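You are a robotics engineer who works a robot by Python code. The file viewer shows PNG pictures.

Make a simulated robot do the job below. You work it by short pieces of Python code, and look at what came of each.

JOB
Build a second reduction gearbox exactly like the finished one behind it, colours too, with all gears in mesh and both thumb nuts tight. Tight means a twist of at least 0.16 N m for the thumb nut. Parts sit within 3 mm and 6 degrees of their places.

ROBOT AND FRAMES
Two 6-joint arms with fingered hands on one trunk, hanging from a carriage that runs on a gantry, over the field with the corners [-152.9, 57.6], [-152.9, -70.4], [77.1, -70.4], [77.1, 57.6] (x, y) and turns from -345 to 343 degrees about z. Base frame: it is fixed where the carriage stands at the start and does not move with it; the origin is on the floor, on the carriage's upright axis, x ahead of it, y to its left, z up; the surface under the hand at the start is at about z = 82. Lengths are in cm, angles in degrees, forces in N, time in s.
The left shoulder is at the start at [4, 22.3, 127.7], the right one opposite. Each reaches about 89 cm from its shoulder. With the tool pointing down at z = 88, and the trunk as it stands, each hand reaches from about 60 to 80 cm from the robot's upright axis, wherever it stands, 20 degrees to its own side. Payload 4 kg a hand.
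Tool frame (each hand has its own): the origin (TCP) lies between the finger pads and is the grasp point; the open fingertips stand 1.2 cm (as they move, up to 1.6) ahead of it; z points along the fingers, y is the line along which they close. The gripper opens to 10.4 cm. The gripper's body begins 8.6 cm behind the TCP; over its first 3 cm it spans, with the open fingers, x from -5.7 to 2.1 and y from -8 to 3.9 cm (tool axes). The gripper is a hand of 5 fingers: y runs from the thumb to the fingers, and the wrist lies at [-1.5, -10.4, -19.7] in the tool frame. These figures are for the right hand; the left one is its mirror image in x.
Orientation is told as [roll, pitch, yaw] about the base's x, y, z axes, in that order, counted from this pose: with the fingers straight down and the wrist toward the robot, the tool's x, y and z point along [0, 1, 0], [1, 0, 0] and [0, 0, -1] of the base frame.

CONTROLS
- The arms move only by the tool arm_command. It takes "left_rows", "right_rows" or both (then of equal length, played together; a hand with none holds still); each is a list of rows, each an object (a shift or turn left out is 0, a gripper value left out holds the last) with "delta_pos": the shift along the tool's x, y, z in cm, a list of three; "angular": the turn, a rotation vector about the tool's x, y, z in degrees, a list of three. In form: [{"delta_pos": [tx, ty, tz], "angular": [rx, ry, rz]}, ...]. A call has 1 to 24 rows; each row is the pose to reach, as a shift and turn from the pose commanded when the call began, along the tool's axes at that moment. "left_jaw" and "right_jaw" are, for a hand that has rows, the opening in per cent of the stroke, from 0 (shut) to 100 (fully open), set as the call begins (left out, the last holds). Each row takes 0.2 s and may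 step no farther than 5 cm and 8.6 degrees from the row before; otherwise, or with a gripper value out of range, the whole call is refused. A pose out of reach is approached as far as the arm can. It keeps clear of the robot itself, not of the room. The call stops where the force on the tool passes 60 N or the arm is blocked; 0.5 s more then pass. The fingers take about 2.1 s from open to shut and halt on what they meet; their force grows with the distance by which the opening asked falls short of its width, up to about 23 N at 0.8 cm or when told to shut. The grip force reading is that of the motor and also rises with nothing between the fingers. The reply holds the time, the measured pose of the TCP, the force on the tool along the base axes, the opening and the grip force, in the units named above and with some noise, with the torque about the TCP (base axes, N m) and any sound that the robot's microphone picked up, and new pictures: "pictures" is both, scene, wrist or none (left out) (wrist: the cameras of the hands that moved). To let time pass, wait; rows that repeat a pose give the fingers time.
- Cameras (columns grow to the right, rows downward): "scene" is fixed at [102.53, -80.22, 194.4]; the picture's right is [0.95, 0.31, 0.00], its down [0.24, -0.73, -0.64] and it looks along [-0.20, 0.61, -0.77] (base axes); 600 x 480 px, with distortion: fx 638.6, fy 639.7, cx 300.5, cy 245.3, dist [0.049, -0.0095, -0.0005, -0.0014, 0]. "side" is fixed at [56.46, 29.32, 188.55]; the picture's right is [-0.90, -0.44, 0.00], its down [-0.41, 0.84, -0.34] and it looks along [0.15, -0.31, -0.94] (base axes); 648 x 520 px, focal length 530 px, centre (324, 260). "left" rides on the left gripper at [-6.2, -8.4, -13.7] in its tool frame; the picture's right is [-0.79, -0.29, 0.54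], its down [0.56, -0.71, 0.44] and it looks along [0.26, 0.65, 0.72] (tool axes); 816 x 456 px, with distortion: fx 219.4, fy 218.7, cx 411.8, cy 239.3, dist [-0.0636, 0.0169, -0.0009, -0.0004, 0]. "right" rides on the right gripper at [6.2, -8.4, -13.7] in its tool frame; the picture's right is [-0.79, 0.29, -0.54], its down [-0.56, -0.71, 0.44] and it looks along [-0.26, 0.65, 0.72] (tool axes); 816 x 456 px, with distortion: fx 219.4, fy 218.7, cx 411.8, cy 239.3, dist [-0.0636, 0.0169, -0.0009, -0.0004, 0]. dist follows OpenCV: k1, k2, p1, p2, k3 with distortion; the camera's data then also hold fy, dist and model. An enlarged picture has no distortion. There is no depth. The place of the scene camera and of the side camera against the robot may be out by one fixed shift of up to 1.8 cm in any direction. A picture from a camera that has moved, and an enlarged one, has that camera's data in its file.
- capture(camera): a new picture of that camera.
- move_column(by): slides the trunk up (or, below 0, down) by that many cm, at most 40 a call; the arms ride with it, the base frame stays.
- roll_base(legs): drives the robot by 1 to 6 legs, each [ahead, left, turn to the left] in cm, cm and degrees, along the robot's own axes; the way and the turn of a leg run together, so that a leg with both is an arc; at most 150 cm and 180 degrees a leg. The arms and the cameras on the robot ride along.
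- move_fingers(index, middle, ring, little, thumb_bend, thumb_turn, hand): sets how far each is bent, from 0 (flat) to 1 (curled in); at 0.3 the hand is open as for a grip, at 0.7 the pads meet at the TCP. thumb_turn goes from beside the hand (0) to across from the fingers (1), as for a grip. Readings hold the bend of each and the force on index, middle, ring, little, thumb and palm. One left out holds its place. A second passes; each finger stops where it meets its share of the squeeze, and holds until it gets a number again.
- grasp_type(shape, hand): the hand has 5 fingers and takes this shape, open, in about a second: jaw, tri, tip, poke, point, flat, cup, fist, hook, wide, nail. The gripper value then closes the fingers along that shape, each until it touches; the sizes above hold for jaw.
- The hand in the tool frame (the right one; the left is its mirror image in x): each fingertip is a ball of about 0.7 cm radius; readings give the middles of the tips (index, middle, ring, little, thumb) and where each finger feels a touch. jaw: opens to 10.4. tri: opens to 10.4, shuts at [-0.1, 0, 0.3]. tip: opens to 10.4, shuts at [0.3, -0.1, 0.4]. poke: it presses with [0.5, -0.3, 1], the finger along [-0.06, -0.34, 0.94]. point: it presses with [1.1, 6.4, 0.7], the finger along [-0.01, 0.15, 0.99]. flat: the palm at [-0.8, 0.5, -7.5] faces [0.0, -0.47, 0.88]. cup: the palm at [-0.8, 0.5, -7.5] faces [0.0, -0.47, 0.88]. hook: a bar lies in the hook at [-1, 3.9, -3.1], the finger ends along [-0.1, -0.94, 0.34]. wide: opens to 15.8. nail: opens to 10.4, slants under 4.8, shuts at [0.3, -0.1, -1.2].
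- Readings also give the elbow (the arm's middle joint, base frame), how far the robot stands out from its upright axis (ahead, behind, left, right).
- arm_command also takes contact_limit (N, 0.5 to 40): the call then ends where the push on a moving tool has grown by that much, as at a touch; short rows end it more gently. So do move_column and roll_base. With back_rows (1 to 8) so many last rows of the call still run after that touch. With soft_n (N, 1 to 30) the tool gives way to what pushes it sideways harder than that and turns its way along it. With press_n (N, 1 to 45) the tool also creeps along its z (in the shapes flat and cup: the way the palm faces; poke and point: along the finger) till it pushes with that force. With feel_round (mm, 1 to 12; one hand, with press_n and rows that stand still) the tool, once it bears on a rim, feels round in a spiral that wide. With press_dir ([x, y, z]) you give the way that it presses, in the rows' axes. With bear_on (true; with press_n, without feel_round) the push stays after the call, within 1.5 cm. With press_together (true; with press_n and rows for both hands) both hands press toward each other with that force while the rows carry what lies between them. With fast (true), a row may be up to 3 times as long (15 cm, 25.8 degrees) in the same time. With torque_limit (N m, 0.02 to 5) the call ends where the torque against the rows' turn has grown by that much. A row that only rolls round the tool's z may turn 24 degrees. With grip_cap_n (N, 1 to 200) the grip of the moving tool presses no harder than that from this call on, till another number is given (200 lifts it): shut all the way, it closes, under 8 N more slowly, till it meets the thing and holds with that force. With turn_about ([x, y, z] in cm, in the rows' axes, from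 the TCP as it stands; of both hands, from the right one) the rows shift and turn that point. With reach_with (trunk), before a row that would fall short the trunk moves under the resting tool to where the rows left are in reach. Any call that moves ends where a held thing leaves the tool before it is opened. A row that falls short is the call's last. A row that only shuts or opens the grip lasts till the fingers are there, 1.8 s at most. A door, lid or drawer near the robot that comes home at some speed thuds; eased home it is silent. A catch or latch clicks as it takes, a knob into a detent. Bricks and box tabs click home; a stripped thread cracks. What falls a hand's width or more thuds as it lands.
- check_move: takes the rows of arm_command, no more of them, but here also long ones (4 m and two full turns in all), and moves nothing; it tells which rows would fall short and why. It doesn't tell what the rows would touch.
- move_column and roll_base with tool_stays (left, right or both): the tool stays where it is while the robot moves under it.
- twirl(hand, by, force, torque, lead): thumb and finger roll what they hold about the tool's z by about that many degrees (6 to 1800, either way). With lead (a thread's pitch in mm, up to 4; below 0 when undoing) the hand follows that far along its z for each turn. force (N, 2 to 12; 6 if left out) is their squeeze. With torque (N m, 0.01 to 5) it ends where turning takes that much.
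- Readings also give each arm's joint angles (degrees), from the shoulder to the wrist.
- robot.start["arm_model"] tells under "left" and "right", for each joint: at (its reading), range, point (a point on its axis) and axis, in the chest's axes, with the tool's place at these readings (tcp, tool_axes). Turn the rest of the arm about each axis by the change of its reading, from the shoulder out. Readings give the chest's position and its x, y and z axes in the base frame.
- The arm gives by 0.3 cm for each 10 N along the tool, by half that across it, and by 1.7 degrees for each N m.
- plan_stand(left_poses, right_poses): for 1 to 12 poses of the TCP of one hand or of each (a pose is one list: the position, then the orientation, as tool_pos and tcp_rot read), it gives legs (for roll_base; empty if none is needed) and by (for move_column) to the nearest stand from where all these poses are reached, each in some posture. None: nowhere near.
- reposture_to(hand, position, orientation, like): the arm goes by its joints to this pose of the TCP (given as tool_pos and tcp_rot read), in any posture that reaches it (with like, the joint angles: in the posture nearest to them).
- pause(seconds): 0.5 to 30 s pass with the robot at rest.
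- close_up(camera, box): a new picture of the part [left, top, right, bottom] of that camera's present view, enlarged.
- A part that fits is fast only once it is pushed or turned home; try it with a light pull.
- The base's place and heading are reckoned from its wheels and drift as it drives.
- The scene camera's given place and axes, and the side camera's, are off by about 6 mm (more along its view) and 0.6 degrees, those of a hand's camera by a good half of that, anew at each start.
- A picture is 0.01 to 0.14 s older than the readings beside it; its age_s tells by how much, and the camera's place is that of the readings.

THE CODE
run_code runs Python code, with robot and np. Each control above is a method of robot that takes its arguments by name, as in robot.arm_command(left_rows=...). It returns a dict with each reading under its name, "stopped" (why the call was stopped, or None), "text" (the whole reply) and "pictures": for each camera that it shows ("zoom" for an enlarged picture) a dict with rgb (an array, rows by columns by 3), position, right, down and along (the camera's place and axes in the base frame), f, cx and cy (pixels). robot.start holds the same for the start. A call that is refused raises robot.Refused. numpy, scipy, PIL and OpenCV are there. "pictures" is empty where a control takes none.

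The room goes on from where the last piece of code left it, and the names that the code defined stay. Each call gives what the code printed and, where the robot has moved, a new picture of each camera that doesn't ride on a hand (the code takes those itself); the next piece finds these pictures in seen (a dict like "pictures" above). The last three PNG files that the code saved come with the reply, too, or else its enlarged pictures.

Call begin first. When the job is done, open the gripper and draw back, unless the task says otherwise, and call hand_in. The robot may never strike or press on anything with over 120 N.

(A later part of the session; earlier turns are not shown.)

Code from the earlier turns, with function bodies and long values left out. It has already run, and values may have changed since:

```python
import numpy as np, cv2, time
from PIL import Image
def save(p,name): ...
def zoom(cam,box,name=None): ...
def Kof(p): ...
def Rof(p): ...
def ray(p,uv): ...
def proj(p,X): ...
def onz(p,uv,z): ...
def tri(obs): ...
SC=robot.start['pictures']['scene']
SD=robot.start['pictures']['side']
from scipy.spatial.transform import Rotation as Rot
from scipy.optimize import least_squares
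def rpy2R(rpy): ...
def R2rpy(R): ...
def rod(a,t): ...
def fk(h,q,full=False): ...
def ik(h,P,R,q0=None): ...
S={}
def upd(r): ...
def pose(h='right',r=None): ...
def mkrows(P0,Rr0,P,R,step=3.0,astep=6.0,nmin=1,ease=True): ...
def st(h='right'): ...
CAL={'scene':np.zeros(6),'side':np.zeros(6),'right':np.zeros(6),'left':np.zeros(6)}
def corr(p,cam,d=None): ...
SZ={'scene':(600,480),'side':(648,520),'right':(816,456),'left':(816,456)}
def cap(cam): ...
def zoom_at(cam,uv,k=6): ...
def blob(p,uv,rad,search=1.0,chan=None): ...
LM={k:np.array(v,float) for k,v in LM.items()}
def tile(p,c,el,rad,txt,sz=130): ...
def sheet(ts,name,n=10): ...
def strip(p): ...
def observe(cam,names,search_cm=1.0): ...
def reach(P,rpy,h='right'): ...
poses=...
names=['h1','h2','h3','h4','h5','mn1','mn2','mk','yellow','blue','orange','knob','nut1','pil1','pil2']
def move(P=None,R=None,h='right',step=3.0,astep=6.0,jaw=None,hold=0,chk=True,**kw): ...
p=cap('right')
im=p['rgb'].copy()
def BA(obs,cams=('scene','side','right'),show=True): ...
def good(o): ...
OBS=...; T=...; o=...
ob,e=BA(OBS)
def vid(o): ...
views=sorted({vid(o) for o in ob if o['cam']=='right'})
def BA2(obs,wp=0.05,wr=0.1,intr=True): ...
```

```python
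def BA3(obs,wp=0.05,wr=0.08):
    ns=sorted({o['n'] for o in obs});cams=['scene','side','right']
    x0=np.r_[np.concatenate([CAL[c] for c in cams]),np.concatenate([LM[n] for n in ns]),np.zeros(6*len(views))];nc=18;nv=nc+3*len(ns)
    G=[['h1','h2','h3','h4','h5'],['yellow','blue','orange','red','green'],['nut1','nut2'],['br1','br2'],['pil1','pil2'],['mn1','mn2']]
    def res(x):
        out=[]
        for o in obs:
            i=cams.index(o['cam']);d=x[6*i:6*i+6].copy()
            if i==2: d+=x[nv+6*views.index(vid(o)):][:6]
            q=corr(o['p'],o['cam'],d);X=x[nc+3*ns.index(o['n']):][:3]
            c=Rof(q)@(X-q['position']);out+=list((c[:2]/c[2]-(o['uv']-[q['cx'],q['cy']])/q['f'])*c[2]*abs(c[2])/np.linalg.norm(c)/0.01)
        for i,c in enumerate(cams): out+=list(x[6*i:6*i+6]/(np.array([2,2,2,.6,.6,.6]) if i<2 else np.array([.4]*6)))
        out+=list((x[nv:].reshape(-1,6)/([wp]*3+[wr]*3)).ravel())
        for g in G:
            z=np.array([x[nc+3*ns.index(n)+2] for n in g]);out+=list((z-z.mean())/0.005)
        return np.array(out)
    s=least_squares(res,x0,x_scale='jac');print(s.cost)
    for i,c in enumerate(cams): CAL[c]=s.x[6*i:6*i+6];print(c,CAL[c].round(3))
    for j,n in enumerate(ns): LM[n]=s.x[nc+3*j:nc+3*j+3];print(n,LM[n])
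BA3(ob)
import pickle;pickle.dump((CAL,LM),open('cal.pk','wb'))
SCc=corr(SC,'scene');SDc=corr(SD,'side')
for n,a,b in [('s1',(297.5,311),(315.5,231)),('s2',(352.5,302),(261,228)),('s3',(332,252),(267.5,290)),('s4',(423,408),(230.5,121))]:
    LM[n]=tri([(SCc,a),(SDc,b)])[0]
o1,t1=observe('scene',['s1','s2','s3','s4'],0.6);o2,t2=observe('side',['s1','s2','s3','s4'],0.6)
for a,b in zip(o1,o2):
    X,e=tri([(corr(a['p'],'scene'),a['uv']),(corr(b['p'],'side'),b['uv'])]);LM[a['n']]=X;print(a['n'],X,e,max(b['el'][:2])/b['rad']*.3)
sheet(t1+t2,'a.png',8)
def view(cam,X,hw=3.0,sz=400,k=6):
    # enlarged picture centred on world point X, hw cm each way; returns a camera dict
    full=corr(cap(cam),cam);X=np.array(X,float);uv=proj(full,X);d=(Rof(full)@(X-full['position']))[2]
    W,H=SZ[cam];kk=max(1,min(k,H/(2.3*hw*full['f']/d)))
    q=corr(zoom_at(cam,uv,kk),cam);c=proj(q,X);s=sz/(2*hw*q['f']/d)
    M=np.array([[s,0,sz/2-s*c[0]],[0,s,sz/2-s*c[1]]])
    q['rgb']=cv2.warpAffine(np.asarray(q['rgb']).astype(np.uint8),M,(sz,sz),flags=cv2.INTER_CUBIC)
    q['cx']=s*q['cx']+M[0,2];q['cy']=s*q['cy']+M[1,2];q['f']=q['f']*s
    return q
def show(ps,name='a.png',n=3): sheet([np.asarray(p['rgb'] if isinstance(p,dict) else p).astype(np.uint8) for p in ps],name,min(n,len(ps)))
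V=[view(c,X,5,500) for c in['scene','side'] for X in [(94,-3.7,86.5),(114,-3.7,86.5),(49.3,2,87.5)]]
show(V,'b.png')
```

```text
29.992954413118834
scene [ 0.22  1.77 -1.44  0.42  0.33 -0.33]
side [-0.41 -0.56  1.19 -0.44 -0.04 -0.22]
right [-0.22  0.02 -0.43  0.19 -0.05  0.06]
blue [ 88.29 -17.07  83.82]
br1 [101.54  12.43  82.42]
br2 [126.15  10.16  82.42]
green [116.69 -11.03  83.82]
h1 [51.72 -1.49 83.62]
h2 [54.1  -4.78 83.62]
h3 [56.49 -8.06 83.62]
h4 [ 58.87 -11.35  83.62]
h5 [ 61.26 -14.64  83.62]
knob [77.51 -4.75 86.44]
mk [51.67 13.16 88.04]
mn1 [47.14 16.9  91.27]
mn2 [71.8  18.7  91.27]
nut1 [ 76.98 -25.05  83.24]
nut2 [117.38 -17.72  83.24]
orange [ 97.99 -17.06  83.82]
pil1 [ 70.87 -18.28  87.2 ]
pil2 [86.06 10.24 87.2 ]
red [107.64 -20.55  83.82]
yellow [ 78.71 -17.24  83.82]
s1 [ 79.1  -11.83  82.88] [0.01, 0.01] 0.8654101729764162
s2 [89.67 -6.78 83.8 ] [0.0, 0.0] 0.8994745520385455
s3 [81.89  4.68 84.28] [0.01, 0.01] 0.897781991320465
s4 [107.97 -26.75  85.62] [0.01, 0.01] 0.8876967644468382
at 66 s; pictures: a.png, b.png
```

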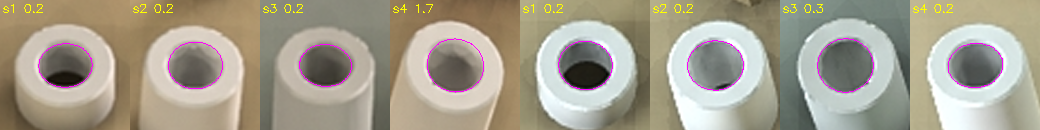

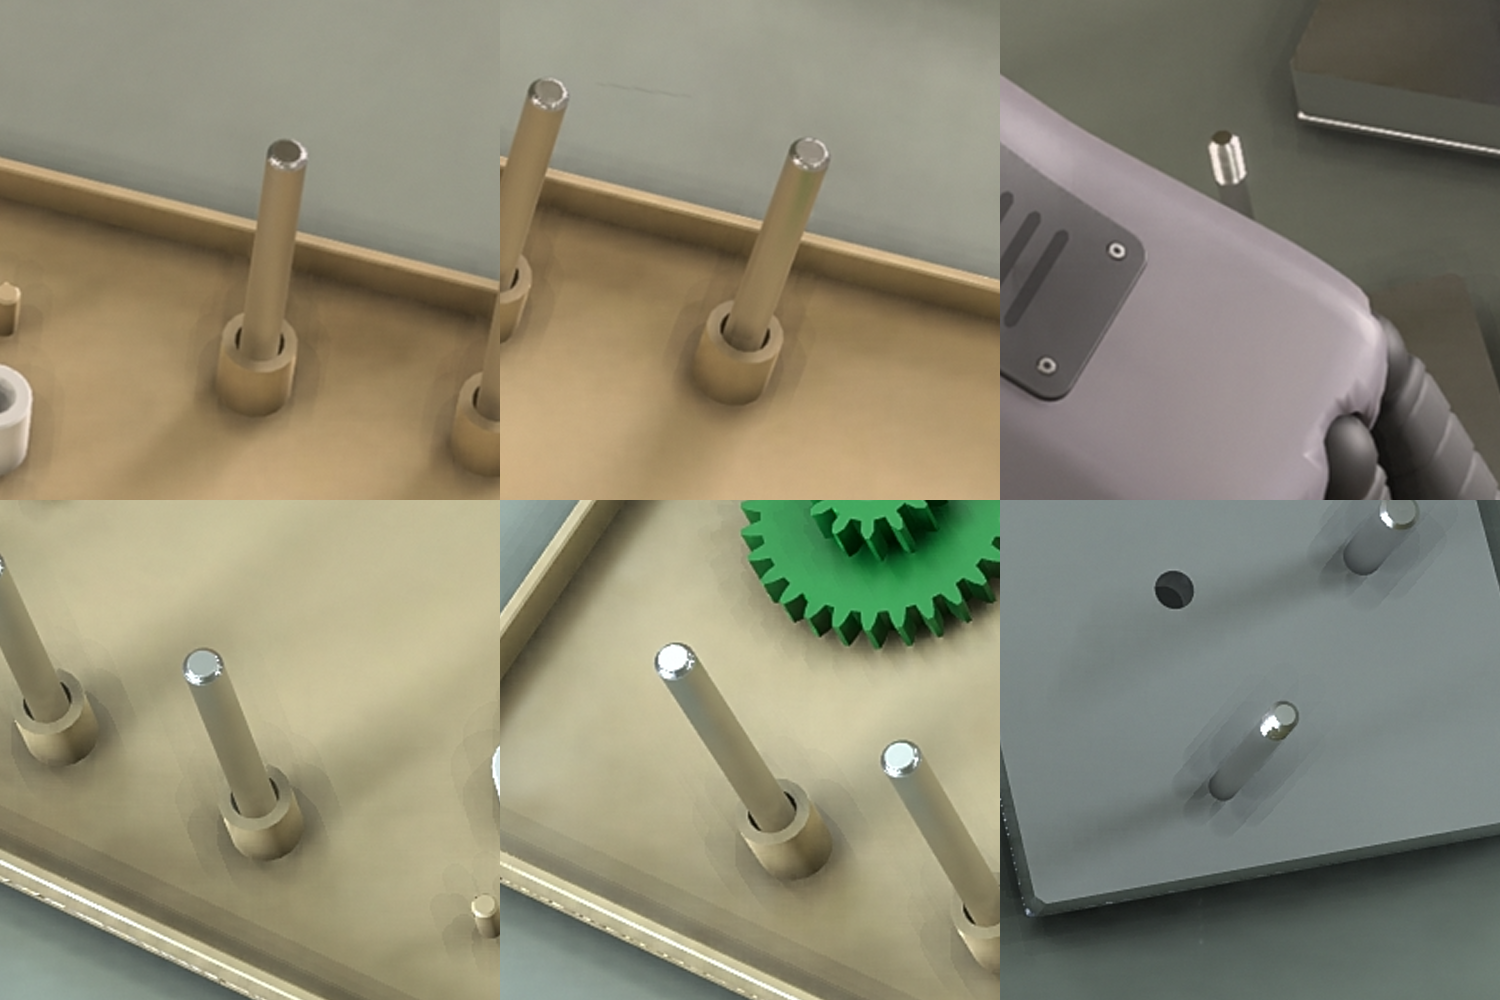

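```python
for n,a,b in [('a1',(0,(287,153)),(3,(204,165))),('a5',(1,(309,152)),(4,(174,160))),('stud1',(2,(221,136)),(5,(283,214)))]:
    X,e=tri([(V[a[0]],a[1]),(V[b[0]],b[1])]);LM[n]=X;print(n,X,e)
# world <- odometry
WO=dict(t=np.zeros(3),a=0.0)
def Rz(a): return Rot.from_euler('z',a,degrees=True).as_matrix()
def o2w(P): return Rz(WO['a'])@np.array(P,float)+WO['t']
def pose(h='right',r=None):
    r=S if r is None else r
    return o2w(r[h+'_tool_pos']),Rz(WO['a'])@rpy2R(r[h+'_tcp_rot'])
def chest(): return o2w(S['chest position']),Rz(WO['a'])@np.array(S['chest axes']).T
def reach(P,rpy,h='right'):
    C,Rc=chest();R=rpy2R(rpy) if np.ndim(rpy)==1 else rpy
    return ik(h,Rc.T@(np.array(P)-C),Rc.T@R,S[h+'_joint angles'])
def corr(p,cam,d=None,wo=None):
    d=CAL[cam] if d is None else d
    Rn=Rof(p);u,_,vt=np.linalg.svd(Rn);Rn=u@vt
    Rt=Rot.from_rotvec(d[3:6],degrees=True).as_matrix()@Rn;pos=np.array(p['position'])+Rn.T@d[:3]
    if cam in('left','right'):
        wo=WO if wo is None else wo
        pos=Rz(wo['a'])@pos+wo['t'];Rt=Rt@Rz(wo['a']).T
    q=dict(p);q['position']=pos;q['right'],q['down'],q['along']=Rt;q['cam']=cam
    return q
def st(h='right'):
    P,R=pose(h);print('t',S['time'],'P',P,'rpy',R2rpy(R),'F',S[h+'_force'],'w',S[h+'_width'],'gf',S[h+'_grasp_force'],'ff',S[h+'_finger forces'])
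def drive(x,y,hd=None):
    C,Rc=chest();d=Rc.T@np.array([x-C[0],y-C[1],0]);legs=[]
    if np.hypot(*d[:2])>0.3: legs.append([float(d[0]),float(d[1]),0])
    if hd is not None:
        da=hd-np.degrees(np.arctan2(Rc[1,0],Rc[0,0]))
        if abs(da)>1: legs.append([0,0,float(da)])
    return upd(robot.roll_base(legs=legs))
def localize(names,search=1.0,cam='right',fitz=True,img=None,quiet=False):
    o,t=observe(cam,names,search);keep=[i for i,x in enumerate(o) if x['e']<0.5 and max(x['el'][:2])>1.5*x['rad']]
    if img: sheet(t,img,min(10,len(t)))
    o=[o[i] for i in keep]
    if not o: print('no landmarks');return None
    P0=np.array(S[cam+'_tool_pos']);Pw=o2w(P0)
    def mk(x):
        a=WO['a']+x[3];return dict(a=a,t=Pw+x[:3]-Rz(a)@P0)
    def res(x):
        w=mk(x);out=[]
        for k in o:
            q=corr(k['p'],cam,wo=w);c=Rof(q)@(LM[k['n']]-q['position'])
            out+=list((c[:2]/c[2]-(k['uv']-[q['cx'],q['cy']])/q['f'])*c[2]**2/np.linalg.norm(c)/0.02)
        return np.array(out+[x[0]/1,x[1]/1,w['t'][2]/(0.04 if fitz else 1e-3),x[3]/0.3])
    s=least_squares(res,np.zeros(4),loss='cauchy',f_scale=3) if len(o)<3 else least_squares(res,least_squares(res,np.zeros(4),loss='soft_l1').x,loss='cauchy',f_scale=3)
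    e=np.linalg.norm(res(s.x)[:-4].reshape(-1,2),axis=1)*0.02
    WO.update(mk(s.x))
    if not quiet: print('loc shift',s.x,{k['n']:round(float(x),2) for k,x in zip(o,e)})
    return s.x
r=upd(robot.move_column(by=4))
r=move([62,-8,106],[0,0,36])
for P in [(51.7,-1.5,85),(61.3,-14.6,85),(61.3,-14.6,101),(63.7,-18,101),(48.5,-4,87),(48.5,-4,100)]: print(P,reach(P,[0,0,36]))
r=drive(22,-4);print(S['chest position'],S['stands out'])
localize(['yellow','blue','orange','red','green','knob','s1','s2','s3','pil2','br1','mn2','nut1'],img='a.png');print(WO)
```

```text
a1 [94.44 -3.76 89.99] [0.02, 0.02]
a5 [114.43  -3.6   90.  ] [0.0, 0.0]
stud1 [49.24  1.95 90.86] [0.02, 0.02]
(51.7, -1.5, 85) (array([ -1.72,   8.72,   0.  ,  87.4 ,   5.85, -48.8 ,   4.77]), np.float64(0.0005916795416494492), np.float64(31.718467877720293))
(61.3, -14.6, 85) (array([ -0.04,  29.73,   0.  ,  76.34,  33.06, -41.2 ,  -4.28]), np.float64(0.0016726275202506228), np.float64(52.732822535489824))
(61.3, -14.6, 101) (array([ -8.74,  49.04,   0.  , 104.64,  37.38, -55.4 ,  18.31]), np.float64(0.0002545045887846651), np.float64(39.36468667194944))
(63.7, -18, 101) (array([-10.13,  55.09,   0.  ,  99.75,  44.62, -49.52,  15.79]), np.float64(0.015091176528048051), np.float64(44.2519147086509))
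(48.5, -4, 87) (array([ -9.3 ,  10.06,   0.  ,  98.29,   5.77, -52.06,   6.89]), np.float64(0.00017675086848616494), np.float64(33.059660765524846))
(48.5, -4, 100) (array([ -8.33,  15.81,   0.  , 120.46,   9.01, -74.76,  12.08]), np.float64(0.007864118147120087), np.float64(23.53804409718053))
[21.79, -4.09, 143.81] [57.7, 9.4, 34.7, 51.6]
loc shift [ 0.09  0.04 -0.03  0.06] {'blue': 0.0, 'red': 0.0, 'knob': 0.11, 's2': 0.25, 's3': 0.05, 'pil2': 0.02, 'br1': 0.03}
{'t': array([ 0.09, -0.05, -0.03]), 'a': np.float64(0.05548860513731307)}
at 71 s; pictures: scene, side, a.png
```

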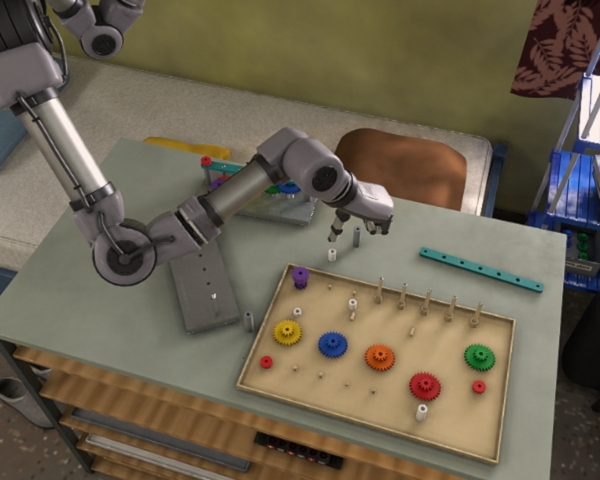

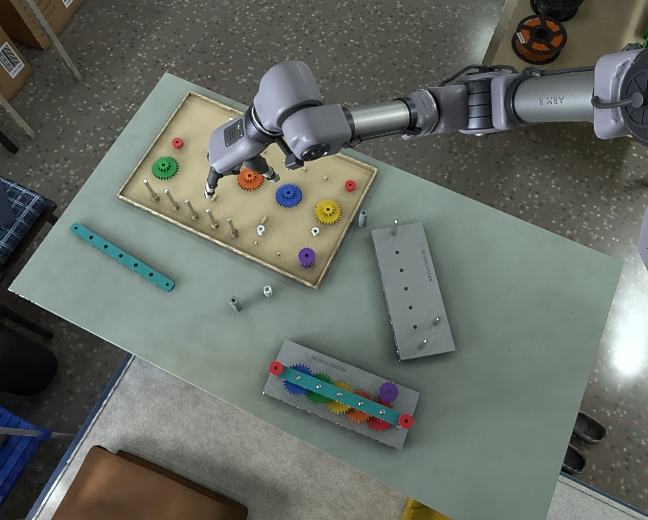

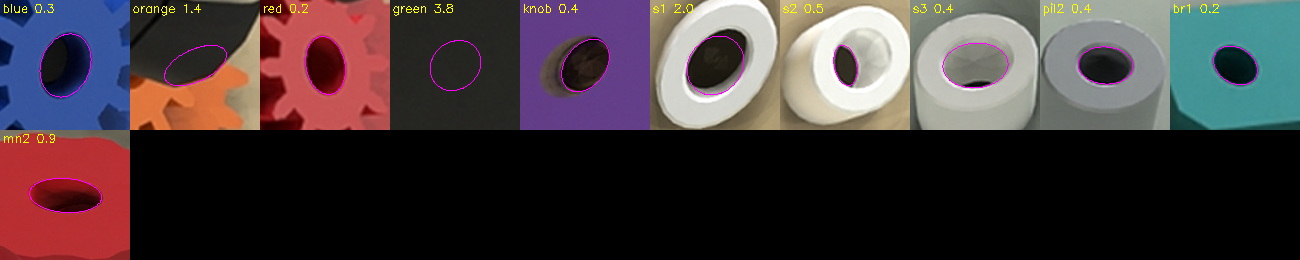

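```python
from scipy.ndimage import map_coordinates as mc
RAD={n:0.41 for n in LM}
RAD.update(nut1=.315,nut2=.315,mn1=.315,mn2=.315,br1=.35,br2=.35,pil1=.34,pil2=.34,s1=.44,s2=.44,s3=.44,s4=.44)
def pproj(q,X):
    c=(np.asarray(X,float)-q['position'])@Rof(q).T
    return np.stack([c[...,0]/c[...,2]*q['f']+q['cx'],c[...,1]/c[...,2]*q['f']+q['cy']],-1)
def rect(q,X,hw=1.5,res=0.015,Rp=np.eye(3)):
    n=int(hw/res);g=np.arange(-n,n+1)*res;xx,yy=np.meshgrid(g,-g)
    W=np.array(X,float)+xx[...,None]*Rp[:,0]+yy[...,None]*Rp[:,1];uv=pproj(q,W).astype(np.float32)
    return cv2.remap(np.asarray(q['rgb']).astype(np.uint8),uv[...,0],uv[...,1],cv2.INTER_CUBIC,borderMode=cv2.BORDER_REPLICATE)
def findc(q,X,r,search=0.6,sign=1,Rp=np.eye(3),res=0.015,band=0.06):
    hw=r+search+0.3;im=rect(q,X,hw,res,Rp);n=im.shape[0]//2
    g=cv2.GaussianBlur(np.log(im.astype(np.float32).max(2)+15),(0,0),1.5)
    gx=cv2.Sobel(g,cv2.CV_32F,1,0)/8;gy=cv2.Sobel(g,cv2.CV_32F,0,1)/8;m=np.hypot(gx,gy);w=1/(m+0.008)
    k=int(r/res+6);yy,xx=np.mgrid[-k:k+1,-k:k+1];rr=np.hypot(xx,yy)+1e-6;ring=np.exp(-0.5*((rr-r/res)/1.5)**2);ring/=ring.sum()
    if sign: sc=sign*(cv2.filter2D(gx*w,-1,(ring*xx/rr).astype(np.float32))+cv2.filter2D(gy*w,-1,(ring*yy/rr).astype(np.float32)))
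    else: sc=cv2.filter2D((gx*gx-gy*gy)*w*w,-1,(ring*(xx*xx-yy*yy)/rr**2).astype(np.float32))+cv2.filter2D(2*gx*gy*w*w,-1,(ring*2*xx*yy/rr**2).astype(np.float32))
    Y,Xg=np.mgrid[:im.shape[0],:im.shape[1]];sc[np.hypot(Y-n,Xg-n)>search/res]=-9
    y,x=np.unravel_index(np.argmax(sc),sc.shape);c=np.array([x,y],float);score=float(sc[y,x])
    an=np.linspace(0,2*np.pi,60,endpoint=False);rs=np.arange((r-band)/res,(r+band)/res,0.25)
    Xs=c[0]+np.outer(np.cos(an),rs);Ys=c[1]+np.outer(np.sin(an),rs)
    g2=cv2.GaussianBlur(im.astype(np.float32).max(2),(0,0),1.2)
    dv=np.gradient(mc(g2,[Ys,Xs],order=3,mode='nearest'),axis=1);dv=dv*sign if sign else np.abs(dv);kk=dv.argmax(1)
    pts=np.c_[Xs[np.arange(60),kk],Ys[np.arange(60),kk]]
    s=least_squares(lambda p:np.r_[np.hypot(*(pts-p[:2]).T)-p[2],(p[2]-r/res)*0.7],[c[0],c[1],r/res],loss='cauchy',f_scale=0.6)
    c=s.x[:2];inl=float(np.mean(np.abs(s.fun[:60])<1.0))
    P=np.array(X,float)+(c[0]-n)*res*Rp[:,0]-(c[1]-n)*res*Rp[:,1]
    t=im.copy();sz=150;f=sz/t.shape[0];t=cv2.resize(t,(sz,sz),interpolation=cv2.INTER_AREA)
    cv2.circle(t,(int(((c[0]+.5)*f-.5)*16),int(((c[1]+.5)*f-.5)*16)),int(s.x[2]*f*16),(255,0,255),1,cv2.LINE_AA,4)
    return dict(P=P,r=s.x[2]*res,score=score,inl=inl,tile=t,uv=pproj(q,P))
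def observe(cam,names,search=0.6):
    full=corr(cap(cam),cam);out=[];ts=[]
    for n in names:
        X=LM[n];c=Rof(full)@(X-full['position'])
        if c[2]<3 or np.hypot(c[0],c[1])>2.0*c[2]: continue
        uv=proj(full,X);W,H=SZ[cam]
        if not(14<uv[0]<W-14 and 14<uv[1]<H-14): continue
        p=zoom_at(cam,uv);q=corr(p,cam);f=findc(q,X,RAD[n],search)
        cv2.putText(f['tile'],'%s %.2f %.2f'%(n,f['score'],f['inl']),(2,12),0,0.4,(255,255,0),1)
        ts.append(f.pop('tile'));f.update(cam=cam,n=n,p=strip(p),ok=f['score']>0.45 and f['inl']>0.6);out.append(f)
    return out,ts
def localize(names,search=0.7,cam='right',img=None,quiet=False):
    o,t=observe(cam,names,search)
    if img and t: sheet(t,img,min(10,len(t)))
    o=[x for x in o if x['ok']]
    if not o: print('no landmarks');return None
    P0=np.array(S[cam+'_tool_pos']);Pw=o2w(P0)
    def mk(x):
        a=WO['a']+x[3];return dict(a=a,t=Pw+x[:3]-Rz(a)@P0)
    def res(x):
        w=mk(x);out=[]
        for k in o:
            q=corr(k['p'],cam,wo=w);c=Rof(q)@(LM[k['n']]-q['position'])
            out+=list((c[:2]/c[2]-(k['uv']-[q['cx'],q['cy']])/q['f'])*c[2]**2/np.linalg.norm(c)/0.02)
        return np.array(out+[x[0]/1,x[1]/1,w['t'][2]/0.04,x[3]/0.2])
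    s=least_squares(res,least_squares(res,np.zeros(4),loss='soft_l1').x,loss='cauchy',f_scale=3)
    e=np.linalg.norm(res(s.x)[:-4].reshape(-1,2),axis=1)*0.02
    WO.update(mk(s.x))
    if not quiet: print('loc shift',s.x,{k['n']:round(float(x),2) for k,x in zip(o,e)})
    return s.x
localize(['yellow','blue','orange','red','green','knob','s1','s2','s3','pil2','br1','mn2','nut1'],img='a.png')
r=drive(44,-4);print(S['chest position'],S['right_elbow'],S['left_elbow'])
```

```text
loc shift [ 0.01 -0.01 -0.03  0.02] {'blue': 0.0, 'red': 0.01, 'knob': 0.0, 's1': 0.0, 's2': 0.01, 'pil2': 0.01, 'br1': 0.01, 'mn2': 0.03}
[43.77, -4.09, 143.7] [79.42, -30.66, 116.95] [41.04, 27.95, 112.68]
at 73 s; pictures: scene, side, a.png
```

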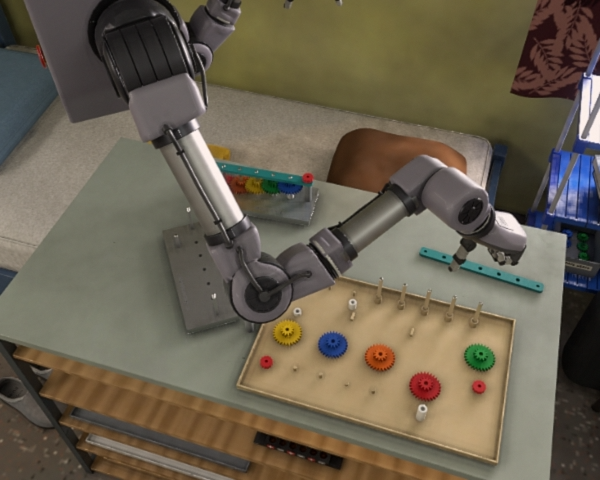

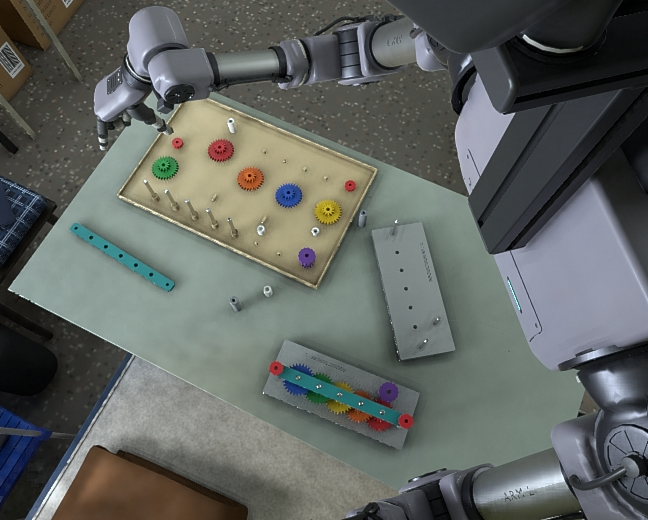

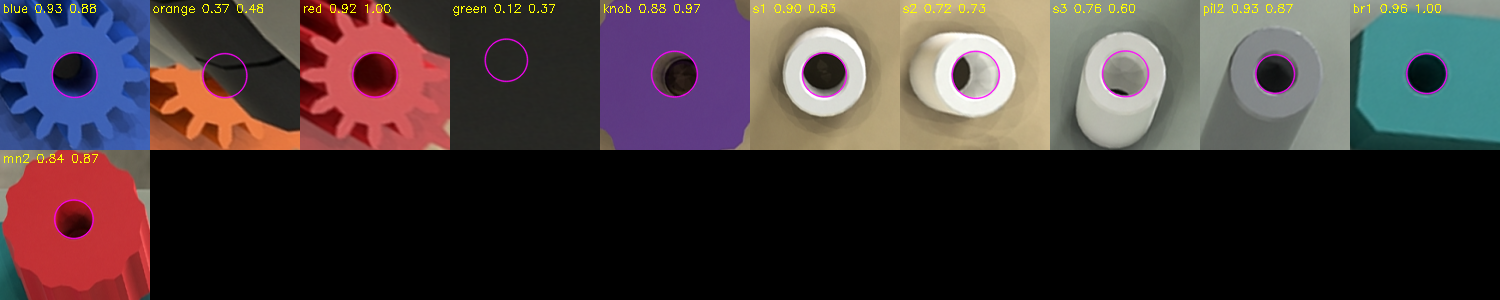

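```python
for i in (2,3,4): LM['a%d'%i]=LM['a1']+(LM['a5']-LM['a1'])*(i-1)/4
r=upd(robot.grasp_type(shape='tri',hand='right'))
r=drive(50,-6)
def tcp_for(X,R,g):
    R=rpy2R(R) if np.ndim(R)==1 else R
    return np.array(X,float)-R@np.array(g,float)
G_AX=np.array([-0.12,0.12,0.38])
Rp=rpy2R([0,0,55]);Pg=tcp_for(LM['a5']-[0,0,1.5],Rp,G_AX);print(Pg,reach(Pg,Rp))
r=move(Pg+[0,0,6],Rp,jaw=28,hold=3);st()
localize(['orange','red','green','nut2','br1','br2','pil2','s4'],img='b.png')
show([view('right',LM['a5'],5,500),view('scene',LM['a5'],5,500),view('side',LM['a5'],5,500)])
```

```text
[114.26  -3.63  88.88] (array([  5.83,  22.4 ,   0.  ,  84.52,  34.42, -55.56, -20.44]), np.float64(0.000291725435606692), np.float64(45.40389943146375))
t 76.9 P [113.93  -3.71  94.87] rpy [ 0.    0.1  54.77] F [-0.2, -0.7, 0.5] w 2.78 gf 0.0 ff [0.0, 0.0, 0.0, 0.0, 0.1, 0.1]
loc shift [ 0.06 -0.08 -0.01 -0.02] {'green': 0.0, 'nut2': 0.01, 'br1': 0.01, 'br2': 0.02}
at 77 s; pictures: scene, side, b.png, a.png
```

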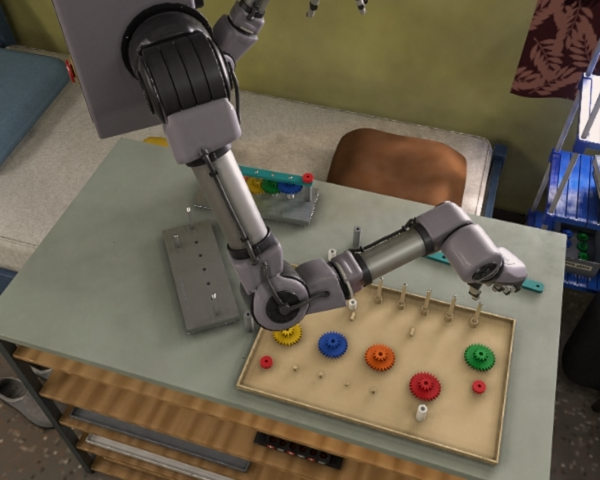

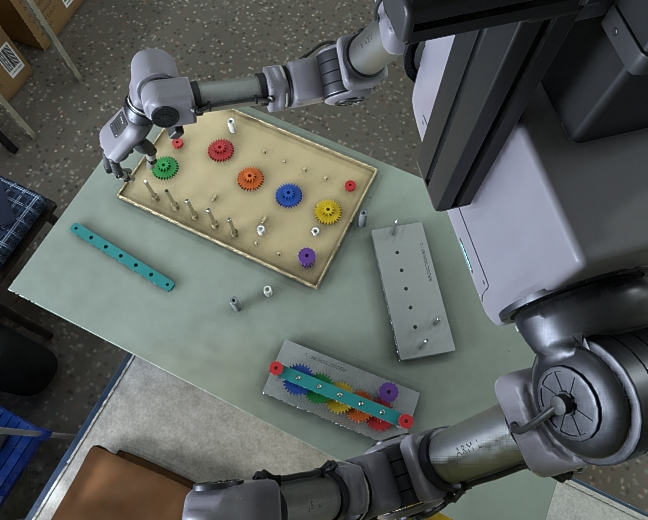

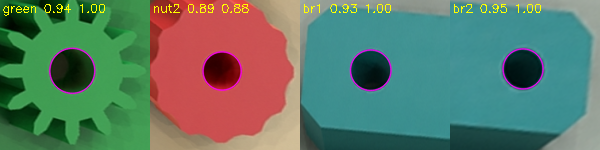

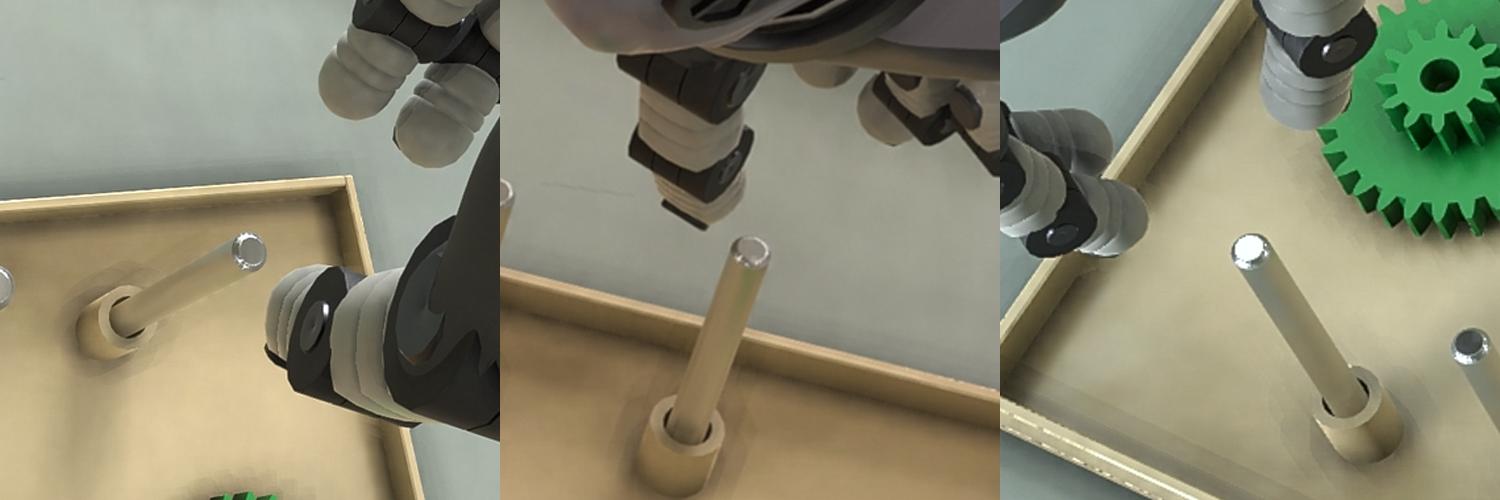

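```python
def perr(P,R,h='right'):
    P1,R1=pose(h);return np.array(P)-P1,Rot.from_matrix(R@R1.T).as_rotvec(degrees=True)
def fine(P,R,h='right',tol=0.03,atol=0.15,n=4,verbose=False):
    R=rpy2R(R) if np.ndim(R)==1 else R
    for i in range(n+1):
        e,w=perr(P,R,h)
        if verbose: print('  err',e,w)
        if (np.linalg.norm(e)<tol and np.linalg.norm(w)<atol) or i==n: break
        r=move(P,R,h,hold=2,chk=False)
        if r['stopped']: break
    return e,w
r=upd(robot.pause(seconds=1));st()
fine(Pg+[0,0,3.5],Rp,verbose=True)
r=move(Pg,Rp,step=0.7,hold=2,contact_limit=5);fine(Pg,Rp,verbose=True);st();print(S['right_fingertips'])
def three(X,hw=4,name='a.png',sz=500):
    V=[view(c,X,hw,sz) for c in('right','scene','side')];show(V,name);return V
V=three(LM['a5']-[0,0,1.5])
```

```text
t 77.9 P [114.    -3.8   94.85] rpy [ 0.    0.1  54.75] F [0.4, 0.7, 0.9] w 2.79 gf 0.1 ff [0.0, 0.1, 0.1, 0.1, 0.0, 0.0]
  err [ 0.26  0.17 -2.48] [ 0.08 -0.06  0.25]
  err [-0.17 -0.03  0.01] [ 0.08 -0.06 -0.15]
  err [-0.08 -0.15  0.  ] [ 0.14  0.02 -0.15]
  err [ 0.03  0.19 -0.13] [-0.31 -0.27  0.35]
  err [0.02 0.15 0.2 ] [-0.02  0.5  -0.05]
  err [ 0.   -0.15  0.02] [ 0.08 -0.06 -0.15]
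  err [-0.01 -0.01 -0.05] [ 0.08 -0.06 -0.15]
  err [-0.01  0.01 -0.05] [ 0.08 -0.06 -0.15]
  err [-0.04  0.13 -0.06] [-0.39 -0.21  0.35]
  err [ 0.05 -0.19  0.03] [ 0.25 -0.17 -0.15]
t 85.4 P [114.21  -3.44  88.84] rpy [ 0.    0.3  55.15] F [0.1, 0.7, 0.1] w 2.79 gf 0.1 ff [0.0, 0.1, 0.0, 0.0, 0.0, 0.1]
[[0.76, 2.19, 0.44], [-1.01, 2.21, 0.45], [-2.63, -0.77, -5.49], [-4.2, -0.92, -6.25], [0.04, -2.3, 0.31]]
at 85 s; pictures: scene, side, a.png
```

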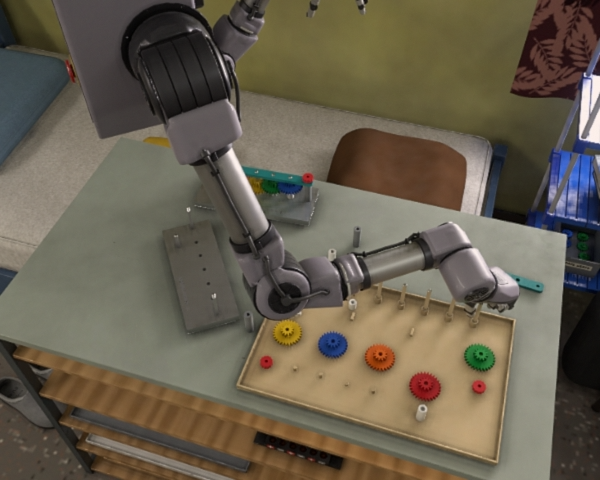

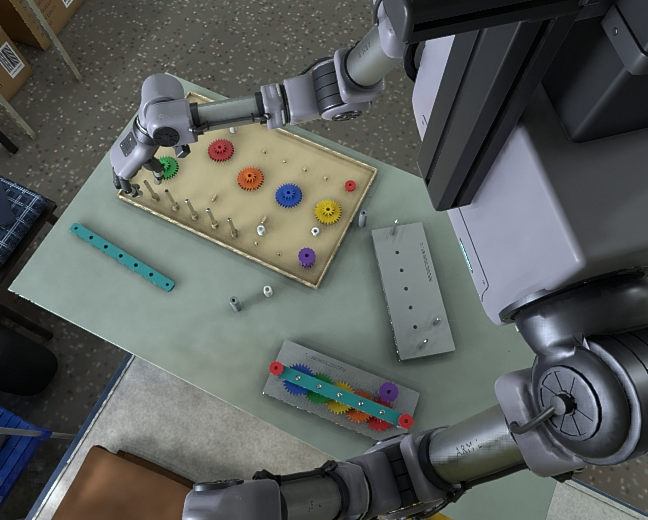

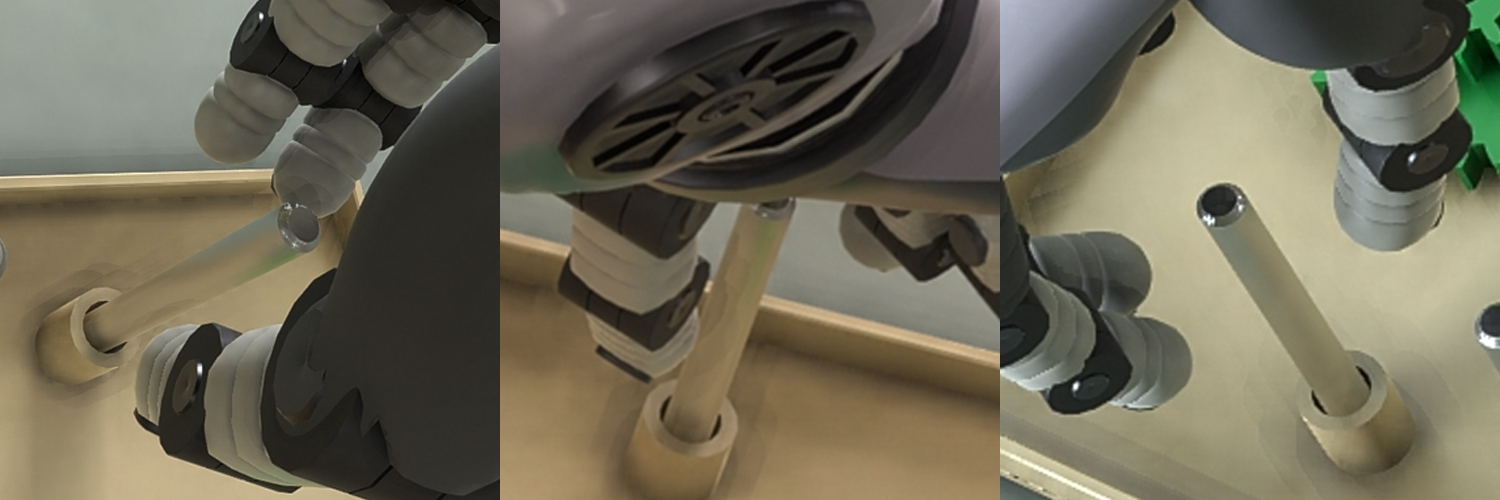

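```python
r=move(Pg+[0,0,7],Rp,step=1.5,hold=2)
def rel(d=(0,0,0),w=(0,0,0),n=1,hold=1,h='right',jaw=None,**kw):
    # shift d and turn w (world axes) of the commanded pose
    P,R=pose(h);d=R.T@np.array(d,float);w=R.T@np.array(w,float)
    rows=[dict(delta_pos=(d*(i+1)/n).tolist(),angular=(w*(i+1)/n).tolist()) for i in range(n)];rows+=[rows[-1]]*hold
    a={h+'_rows':rows}
    if jaw is not None: a[h+'_jaw']=jaw
    return upd(robot.arm_command(**a,**kw))
P0,R0_=pose();cmd=np.zeros(3)
for d in [(0,0,0)]*2+[(0.06,0,0)]*7+[(-0.06,0,0)]*7+[(0,0.06,0)]*7+[(0,-0.06,0)]*7:
    r=rel(d);cmd+=d;P1,R1=pose()
    print(cmd,P1-P0-cmd,Rot.from_matrix(R1@R0_.T).as_rotvec(degrees=True),S['right_joint angles'],S['chest position'][2],S['time'])
```

```text
[0. 0. 0.] [ 0.02  0.01 -0.01] [0. 0. 0.] [4.4, 26.8, 0.0, 96.9, 34.6, -63.9, -12.8] 143.69 87.4
[0. 0. 0.] [ 0.01  0.01 -0.02] [0. 0. 0.] [4.4, 26.8, 0.0, 96.9, 34.6, -63.9, -12.8] 143.69 87.9
[0.06 0.   0.  ] [-0.03  0.24 -0.08] [0. 0. 0.] [4.6, 26.8, 0.0, 96.7, 34.7, -63.9, -12.9] 143.69 88.4
[0.12 0.   0.  ] [-0.09  0.24 -0.08] [0. 0. 0.] [4.6, 26.8, 0.0, 96.7, 34.7, -63.9, -12.9] 143.69 88.9
[0.18 0.   0.  ] [-0.06  0.2  -0.08] [0. 0. 0.] [4.8, 26.7, 0.0, 96.5, 34.7, -63.9, -13.0] 143.69 89.4
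[0.24 0.   0.  ] [-0.13  0.2  -0.08] [0. 0. 0.] [4.8, 26.7, 0.0, 96.5, 34.7, -63.9, -13.0] 143.69 89.9
[0.3 0.  0. ] [ 0.02  0.04 -0.09] [0. 0. 0.] [4.9, 26.9, 0.0, 96.2, 34.9, -63.9, -13.1] 143.69 90.4
[0.36 0.   0.  ] [-0.04  0.04 -0.08] [0. 0. 0.] [4.9, 26.9, 0.0, 96.3, 34.9, -63.8, -13.1] 143.69 90.9
[0.42 0.   0.  ] [-0.1   0.04 -0.08] [0. 0. 0.] [4.9, 26.9, 0.0, 96.3, 34.9, -63.8, -13.1] 143.69 91.4
[0.36 0.   0.  ] [-0.04  0.05 -0.08] [0. 0. 0.] [4.9, 26.9, 0.0, 96.3, 34.9, -63.8, -13.1] 143.69 91.9
[0.3 0.  0. ] [ 0.02  0.05 -0.08] [0. 0. 0.] [4.9, 26.9, 0.0, 96.3, 34.9, -63.8, -13.1] 143.69 92.4
[0.24 0.   0.  ] [-0.04  0.06 -0.16] [0. 0. 0.] [4.7, 26.9, 0.0, 96.5, 34.8, -63.8, -13.0] 143.69 92.9
[0.18 0.   0.  ] [-0.    0.14 -0.16] [0. 0. 0.] [4.7, 26.7, 0.0, 96.5, 34.7, -63.9, -13.0] 143.69 93.7
[0.12 0.   0.  ] [-0.04  0.02 -0.18] [0. 0. 0.] [4.6, 26.7, 0.0, 96.7, 34.6, -63.9, -12.9] 143.69 94.1
[0.06 0.   0.  ] [-0.12  0.05 -0.23] [0. 0. 0.] [4.4, 26.8, 0.0, 96.9, 34.6, -63.9, -12.8] 143.69 94.6
[0. 0. 0.] [-0.06  0.05 -0.23] [0. 0. 0.] [4.4, 26.8, 0.0, 96.9, 34.6, -63.9, -12.8] 143.69 95.1
[0.   0.06 0.  ] [-0.06 -0.01 -0.23] [0. 0. 0.] [4.4, 26.8, 0.0, 96.9, 34.6, -63.9, -12.8] 143.69 95.6
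[0.   0.12 0.  ] [-0.24  0.05 -0.24] [0. 0. 0.] [4.4, 26.6, 0.0, 96.9, 34.4, -64.0, -12.8] 143.69 96.1
[0.   0.18 0.  ] [-0.23 -0.01 -0.23] [0. 0. 0.] [4.5, 26.6, 0.0, 96.9, 34.4, -64.0, -12.8] 143.69 96.6
[0.   0.24 0.  ] [ 0.01  0.12 -0.12] [0. 0. 0.] [4.7, 26.4, 0.0, 96.7, 34.3, -64.1, -12.9] 143.69 97.1
[0.  0.3 0. ] [-0.09  0.24 -0.22] [0. 0. 0.] [4.8, 26.2, 0.0, 96.7, 34.1, -64.2, -12.9] 143.69 97.6
[0.   0.36 0.  ] [-0.08  0.17 -0.22] [0. 0. 0.] [4.8, 26.2, 0.0, 96.7, 34.1, -64.2, -12.9] 143.69 98.1
[0.   0.42 0.  ] [-0.18  0.14 -0.08] [0. 0. 0.] [4.9, 26.1, 0.0, 96.8, 34.0, -64.4, -12.8] 143.69 98.6
[0.   0.36 0.  ] [-0.08  0.05  0.01] [0. 0. 0.] [4.8, 26.3, 0.0, 96.8, 34.1, -64.3, -12.8] 143.69 99.3
[0.  0.3 0. ] [-0.09  0.11  0.  ] [0. 0. 0.] [4.8, 26.3, 0.0, 96.8, 34.1, -64.3, -12.8] 143.69 99.7
[0.   0.24 0.  ] [-0.04  0.11 -0.16] [0. 0. 0.] [4.7, 26.5, 0.0, 96.8, 34.4, -64.1, -12.9] 143.69 100.4
[0.   0.18 0.  ] [-0.05  0.17 -0.16] [0. 0. 0.] [4.7, 26.5, 0.0, 96.8, 34.4, -64.1, -12.8] 143.69 100.9
[0.   0.12 0.  ] [-0.05  0.16 -0.14] [0. 0. 0.] [4.6, 26.6, 0.0, 96.6, 34.5, -63.9, -13.0] 143.69 101.4
[0.   0.06 0.  ] [-0.06  0.01 -0.08] [0. 0. 0.] [4.4, 26.7, 0.0, 97.0, 34.5, -64.0, -12.7] 143.69 102.0
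[0. 0. 0.] [ 0.03  0.02 -0.17] [0. 0. 0.] [4.4, 26.9, 0.0, 97.0, 34.7, -63.9, -12.7] 143.69 102.5
at 102 s; pictures: scene, side
```

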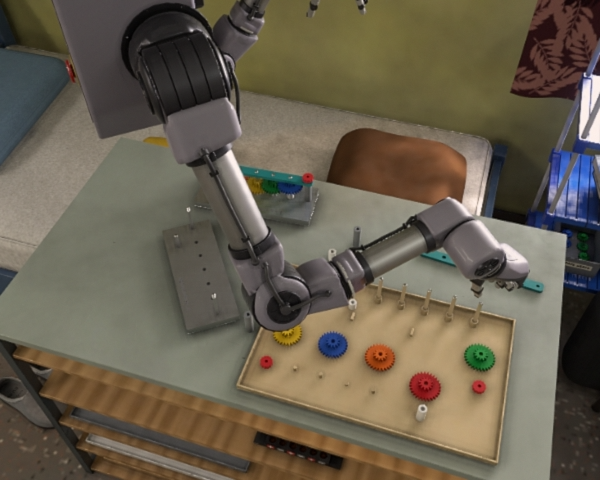

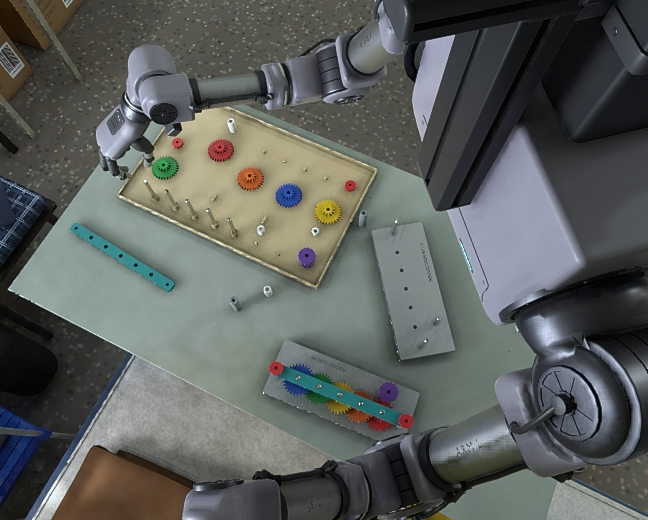

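```python
def dP(P0,R0_):
    P1,R1=pose();return P1-P0,Rot.from_matrix(R1@R0_.T).as_rotvec(degrees=True)
r=rel((0,0,3),n=2);P0,R0_=pose()
for i in range(2):
    r=rel(hold=2,press_n=2);print('press',*dP(P0,R0_),S['time'],S['chest position'])
print(r['text'][:300])
r=rel((0,0,4),n=2);P0,R0_=pose()
for b in [-0.5,-0.2,-1,-0.1,1.8]:
    r=upd(robot.move_column(by=b));print('col',b,*dP(P0,R0_),S['time'],S['chest position'])
r=upd(robot.move_column(by=-1,contact_limit=4));print('col',*dP(P0,R0_),S['time'],S['chest position'])
r=upd(robot.move_column(by=1));print('col',*dP(P0,R0_),S['time'],S['chest position'])
cmd=np.zeros(3)
for i in range(8):
    d=np.array([0,0,0.3*(-1)**i]);r=rel(d);cmd+=d;a,b=dP(P0,R0_);print('z',a-cmd,b)
st()
```

```text
press [ 0.09 -0.1  -0.3 ] [0. 0. 0.] 104.4 [49.87, -6.1, 143.69]
press [ 0.14 -0.12 -0.57] [0. 0. 0.] 105.3 [49.87, -6.1, 143.69]
time: 105.3
left_tool_pos: [69.72, 46.15, 116.68]
left_tcp_rot: [0.1, 0.0, 28.5]
left_force: [0.7, -0.5, 0.4]
left_mean force: [-0.26, 0.04, 0.09]
left_ft_torque: [0.02, -0.01, -0.01]
left_width: 10.37
left_grasp_force: 0.1
left_shape: jaw
left_bend: [0.3, 0.3, 0.3, 0.3, 0.3, 0.98]
left_finger force
col -0.5 [ 0.07  0.06 -0.61] [0. 0. 0.] 107.0 [49.86, -6.07, 143.43]
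col -0.2 [ 0.12  0.08 -0.73] [-0.22  0.03 -0.  ] 107.7 [49.8, -5.99, 143.04]
col -1 [ 0.05 -0.01 -1.67] [0. 0. 0.] 108.5 [49.63, -6.06, 142.23]
col -0.1 [-0.07 -0.02 -1.8 ] [-0.02  0.14  0.1 ] 109.1 [49.62, -6.06, 142.23]
col 1.8 [0.06 0.01 0.06] [-0.02  0.14  0.1 ] 110.1 [49.7, -6.07, 143.59]
col [-0.    0.02 -0.99] [-0.02  0.14  0.1 ] 111.5 [49.85, -5.95, 142.93]
col [-0.07 -0.07 -0.02] [-0.02  0.14  0.1 ] 112.4 [49.8, -6.08, 143.78]
z [-0.1   0.05  0.06] [-0.02  0.14  0.1 ]
z [-0.07 -0.   -0.01] [-0.02  0.14  0.1 ]
z [-0.12  0.05  0.12] [-0.02  0.14  0.1 ]
z [ 0.02 -0.04  0.1 ] [-0.06 -0.08  0.1 ]
z [ 0.06 -0.07 -0.06] [0.06 0.08 0.  ]
z [0.04 0.02 0.1 ] [0.06 0.08 0.  ]
z [ 0.03  0.08 -0.05] [0.06 0.08 0.  ]
z [-0.1   0.09  0.07] [0.06 0.08 0.  ]
t 117.0 P [114.15  -3.59 102.31] rpy [-0.3  -0.4  55.05] F [0.6, 0.1, 0.0] w 2.79 gf 0.1 ff [0.0, 0.0, 0.1, 0.1, 0.0, 0.0]
at 117 s; pictures: scene, side
```

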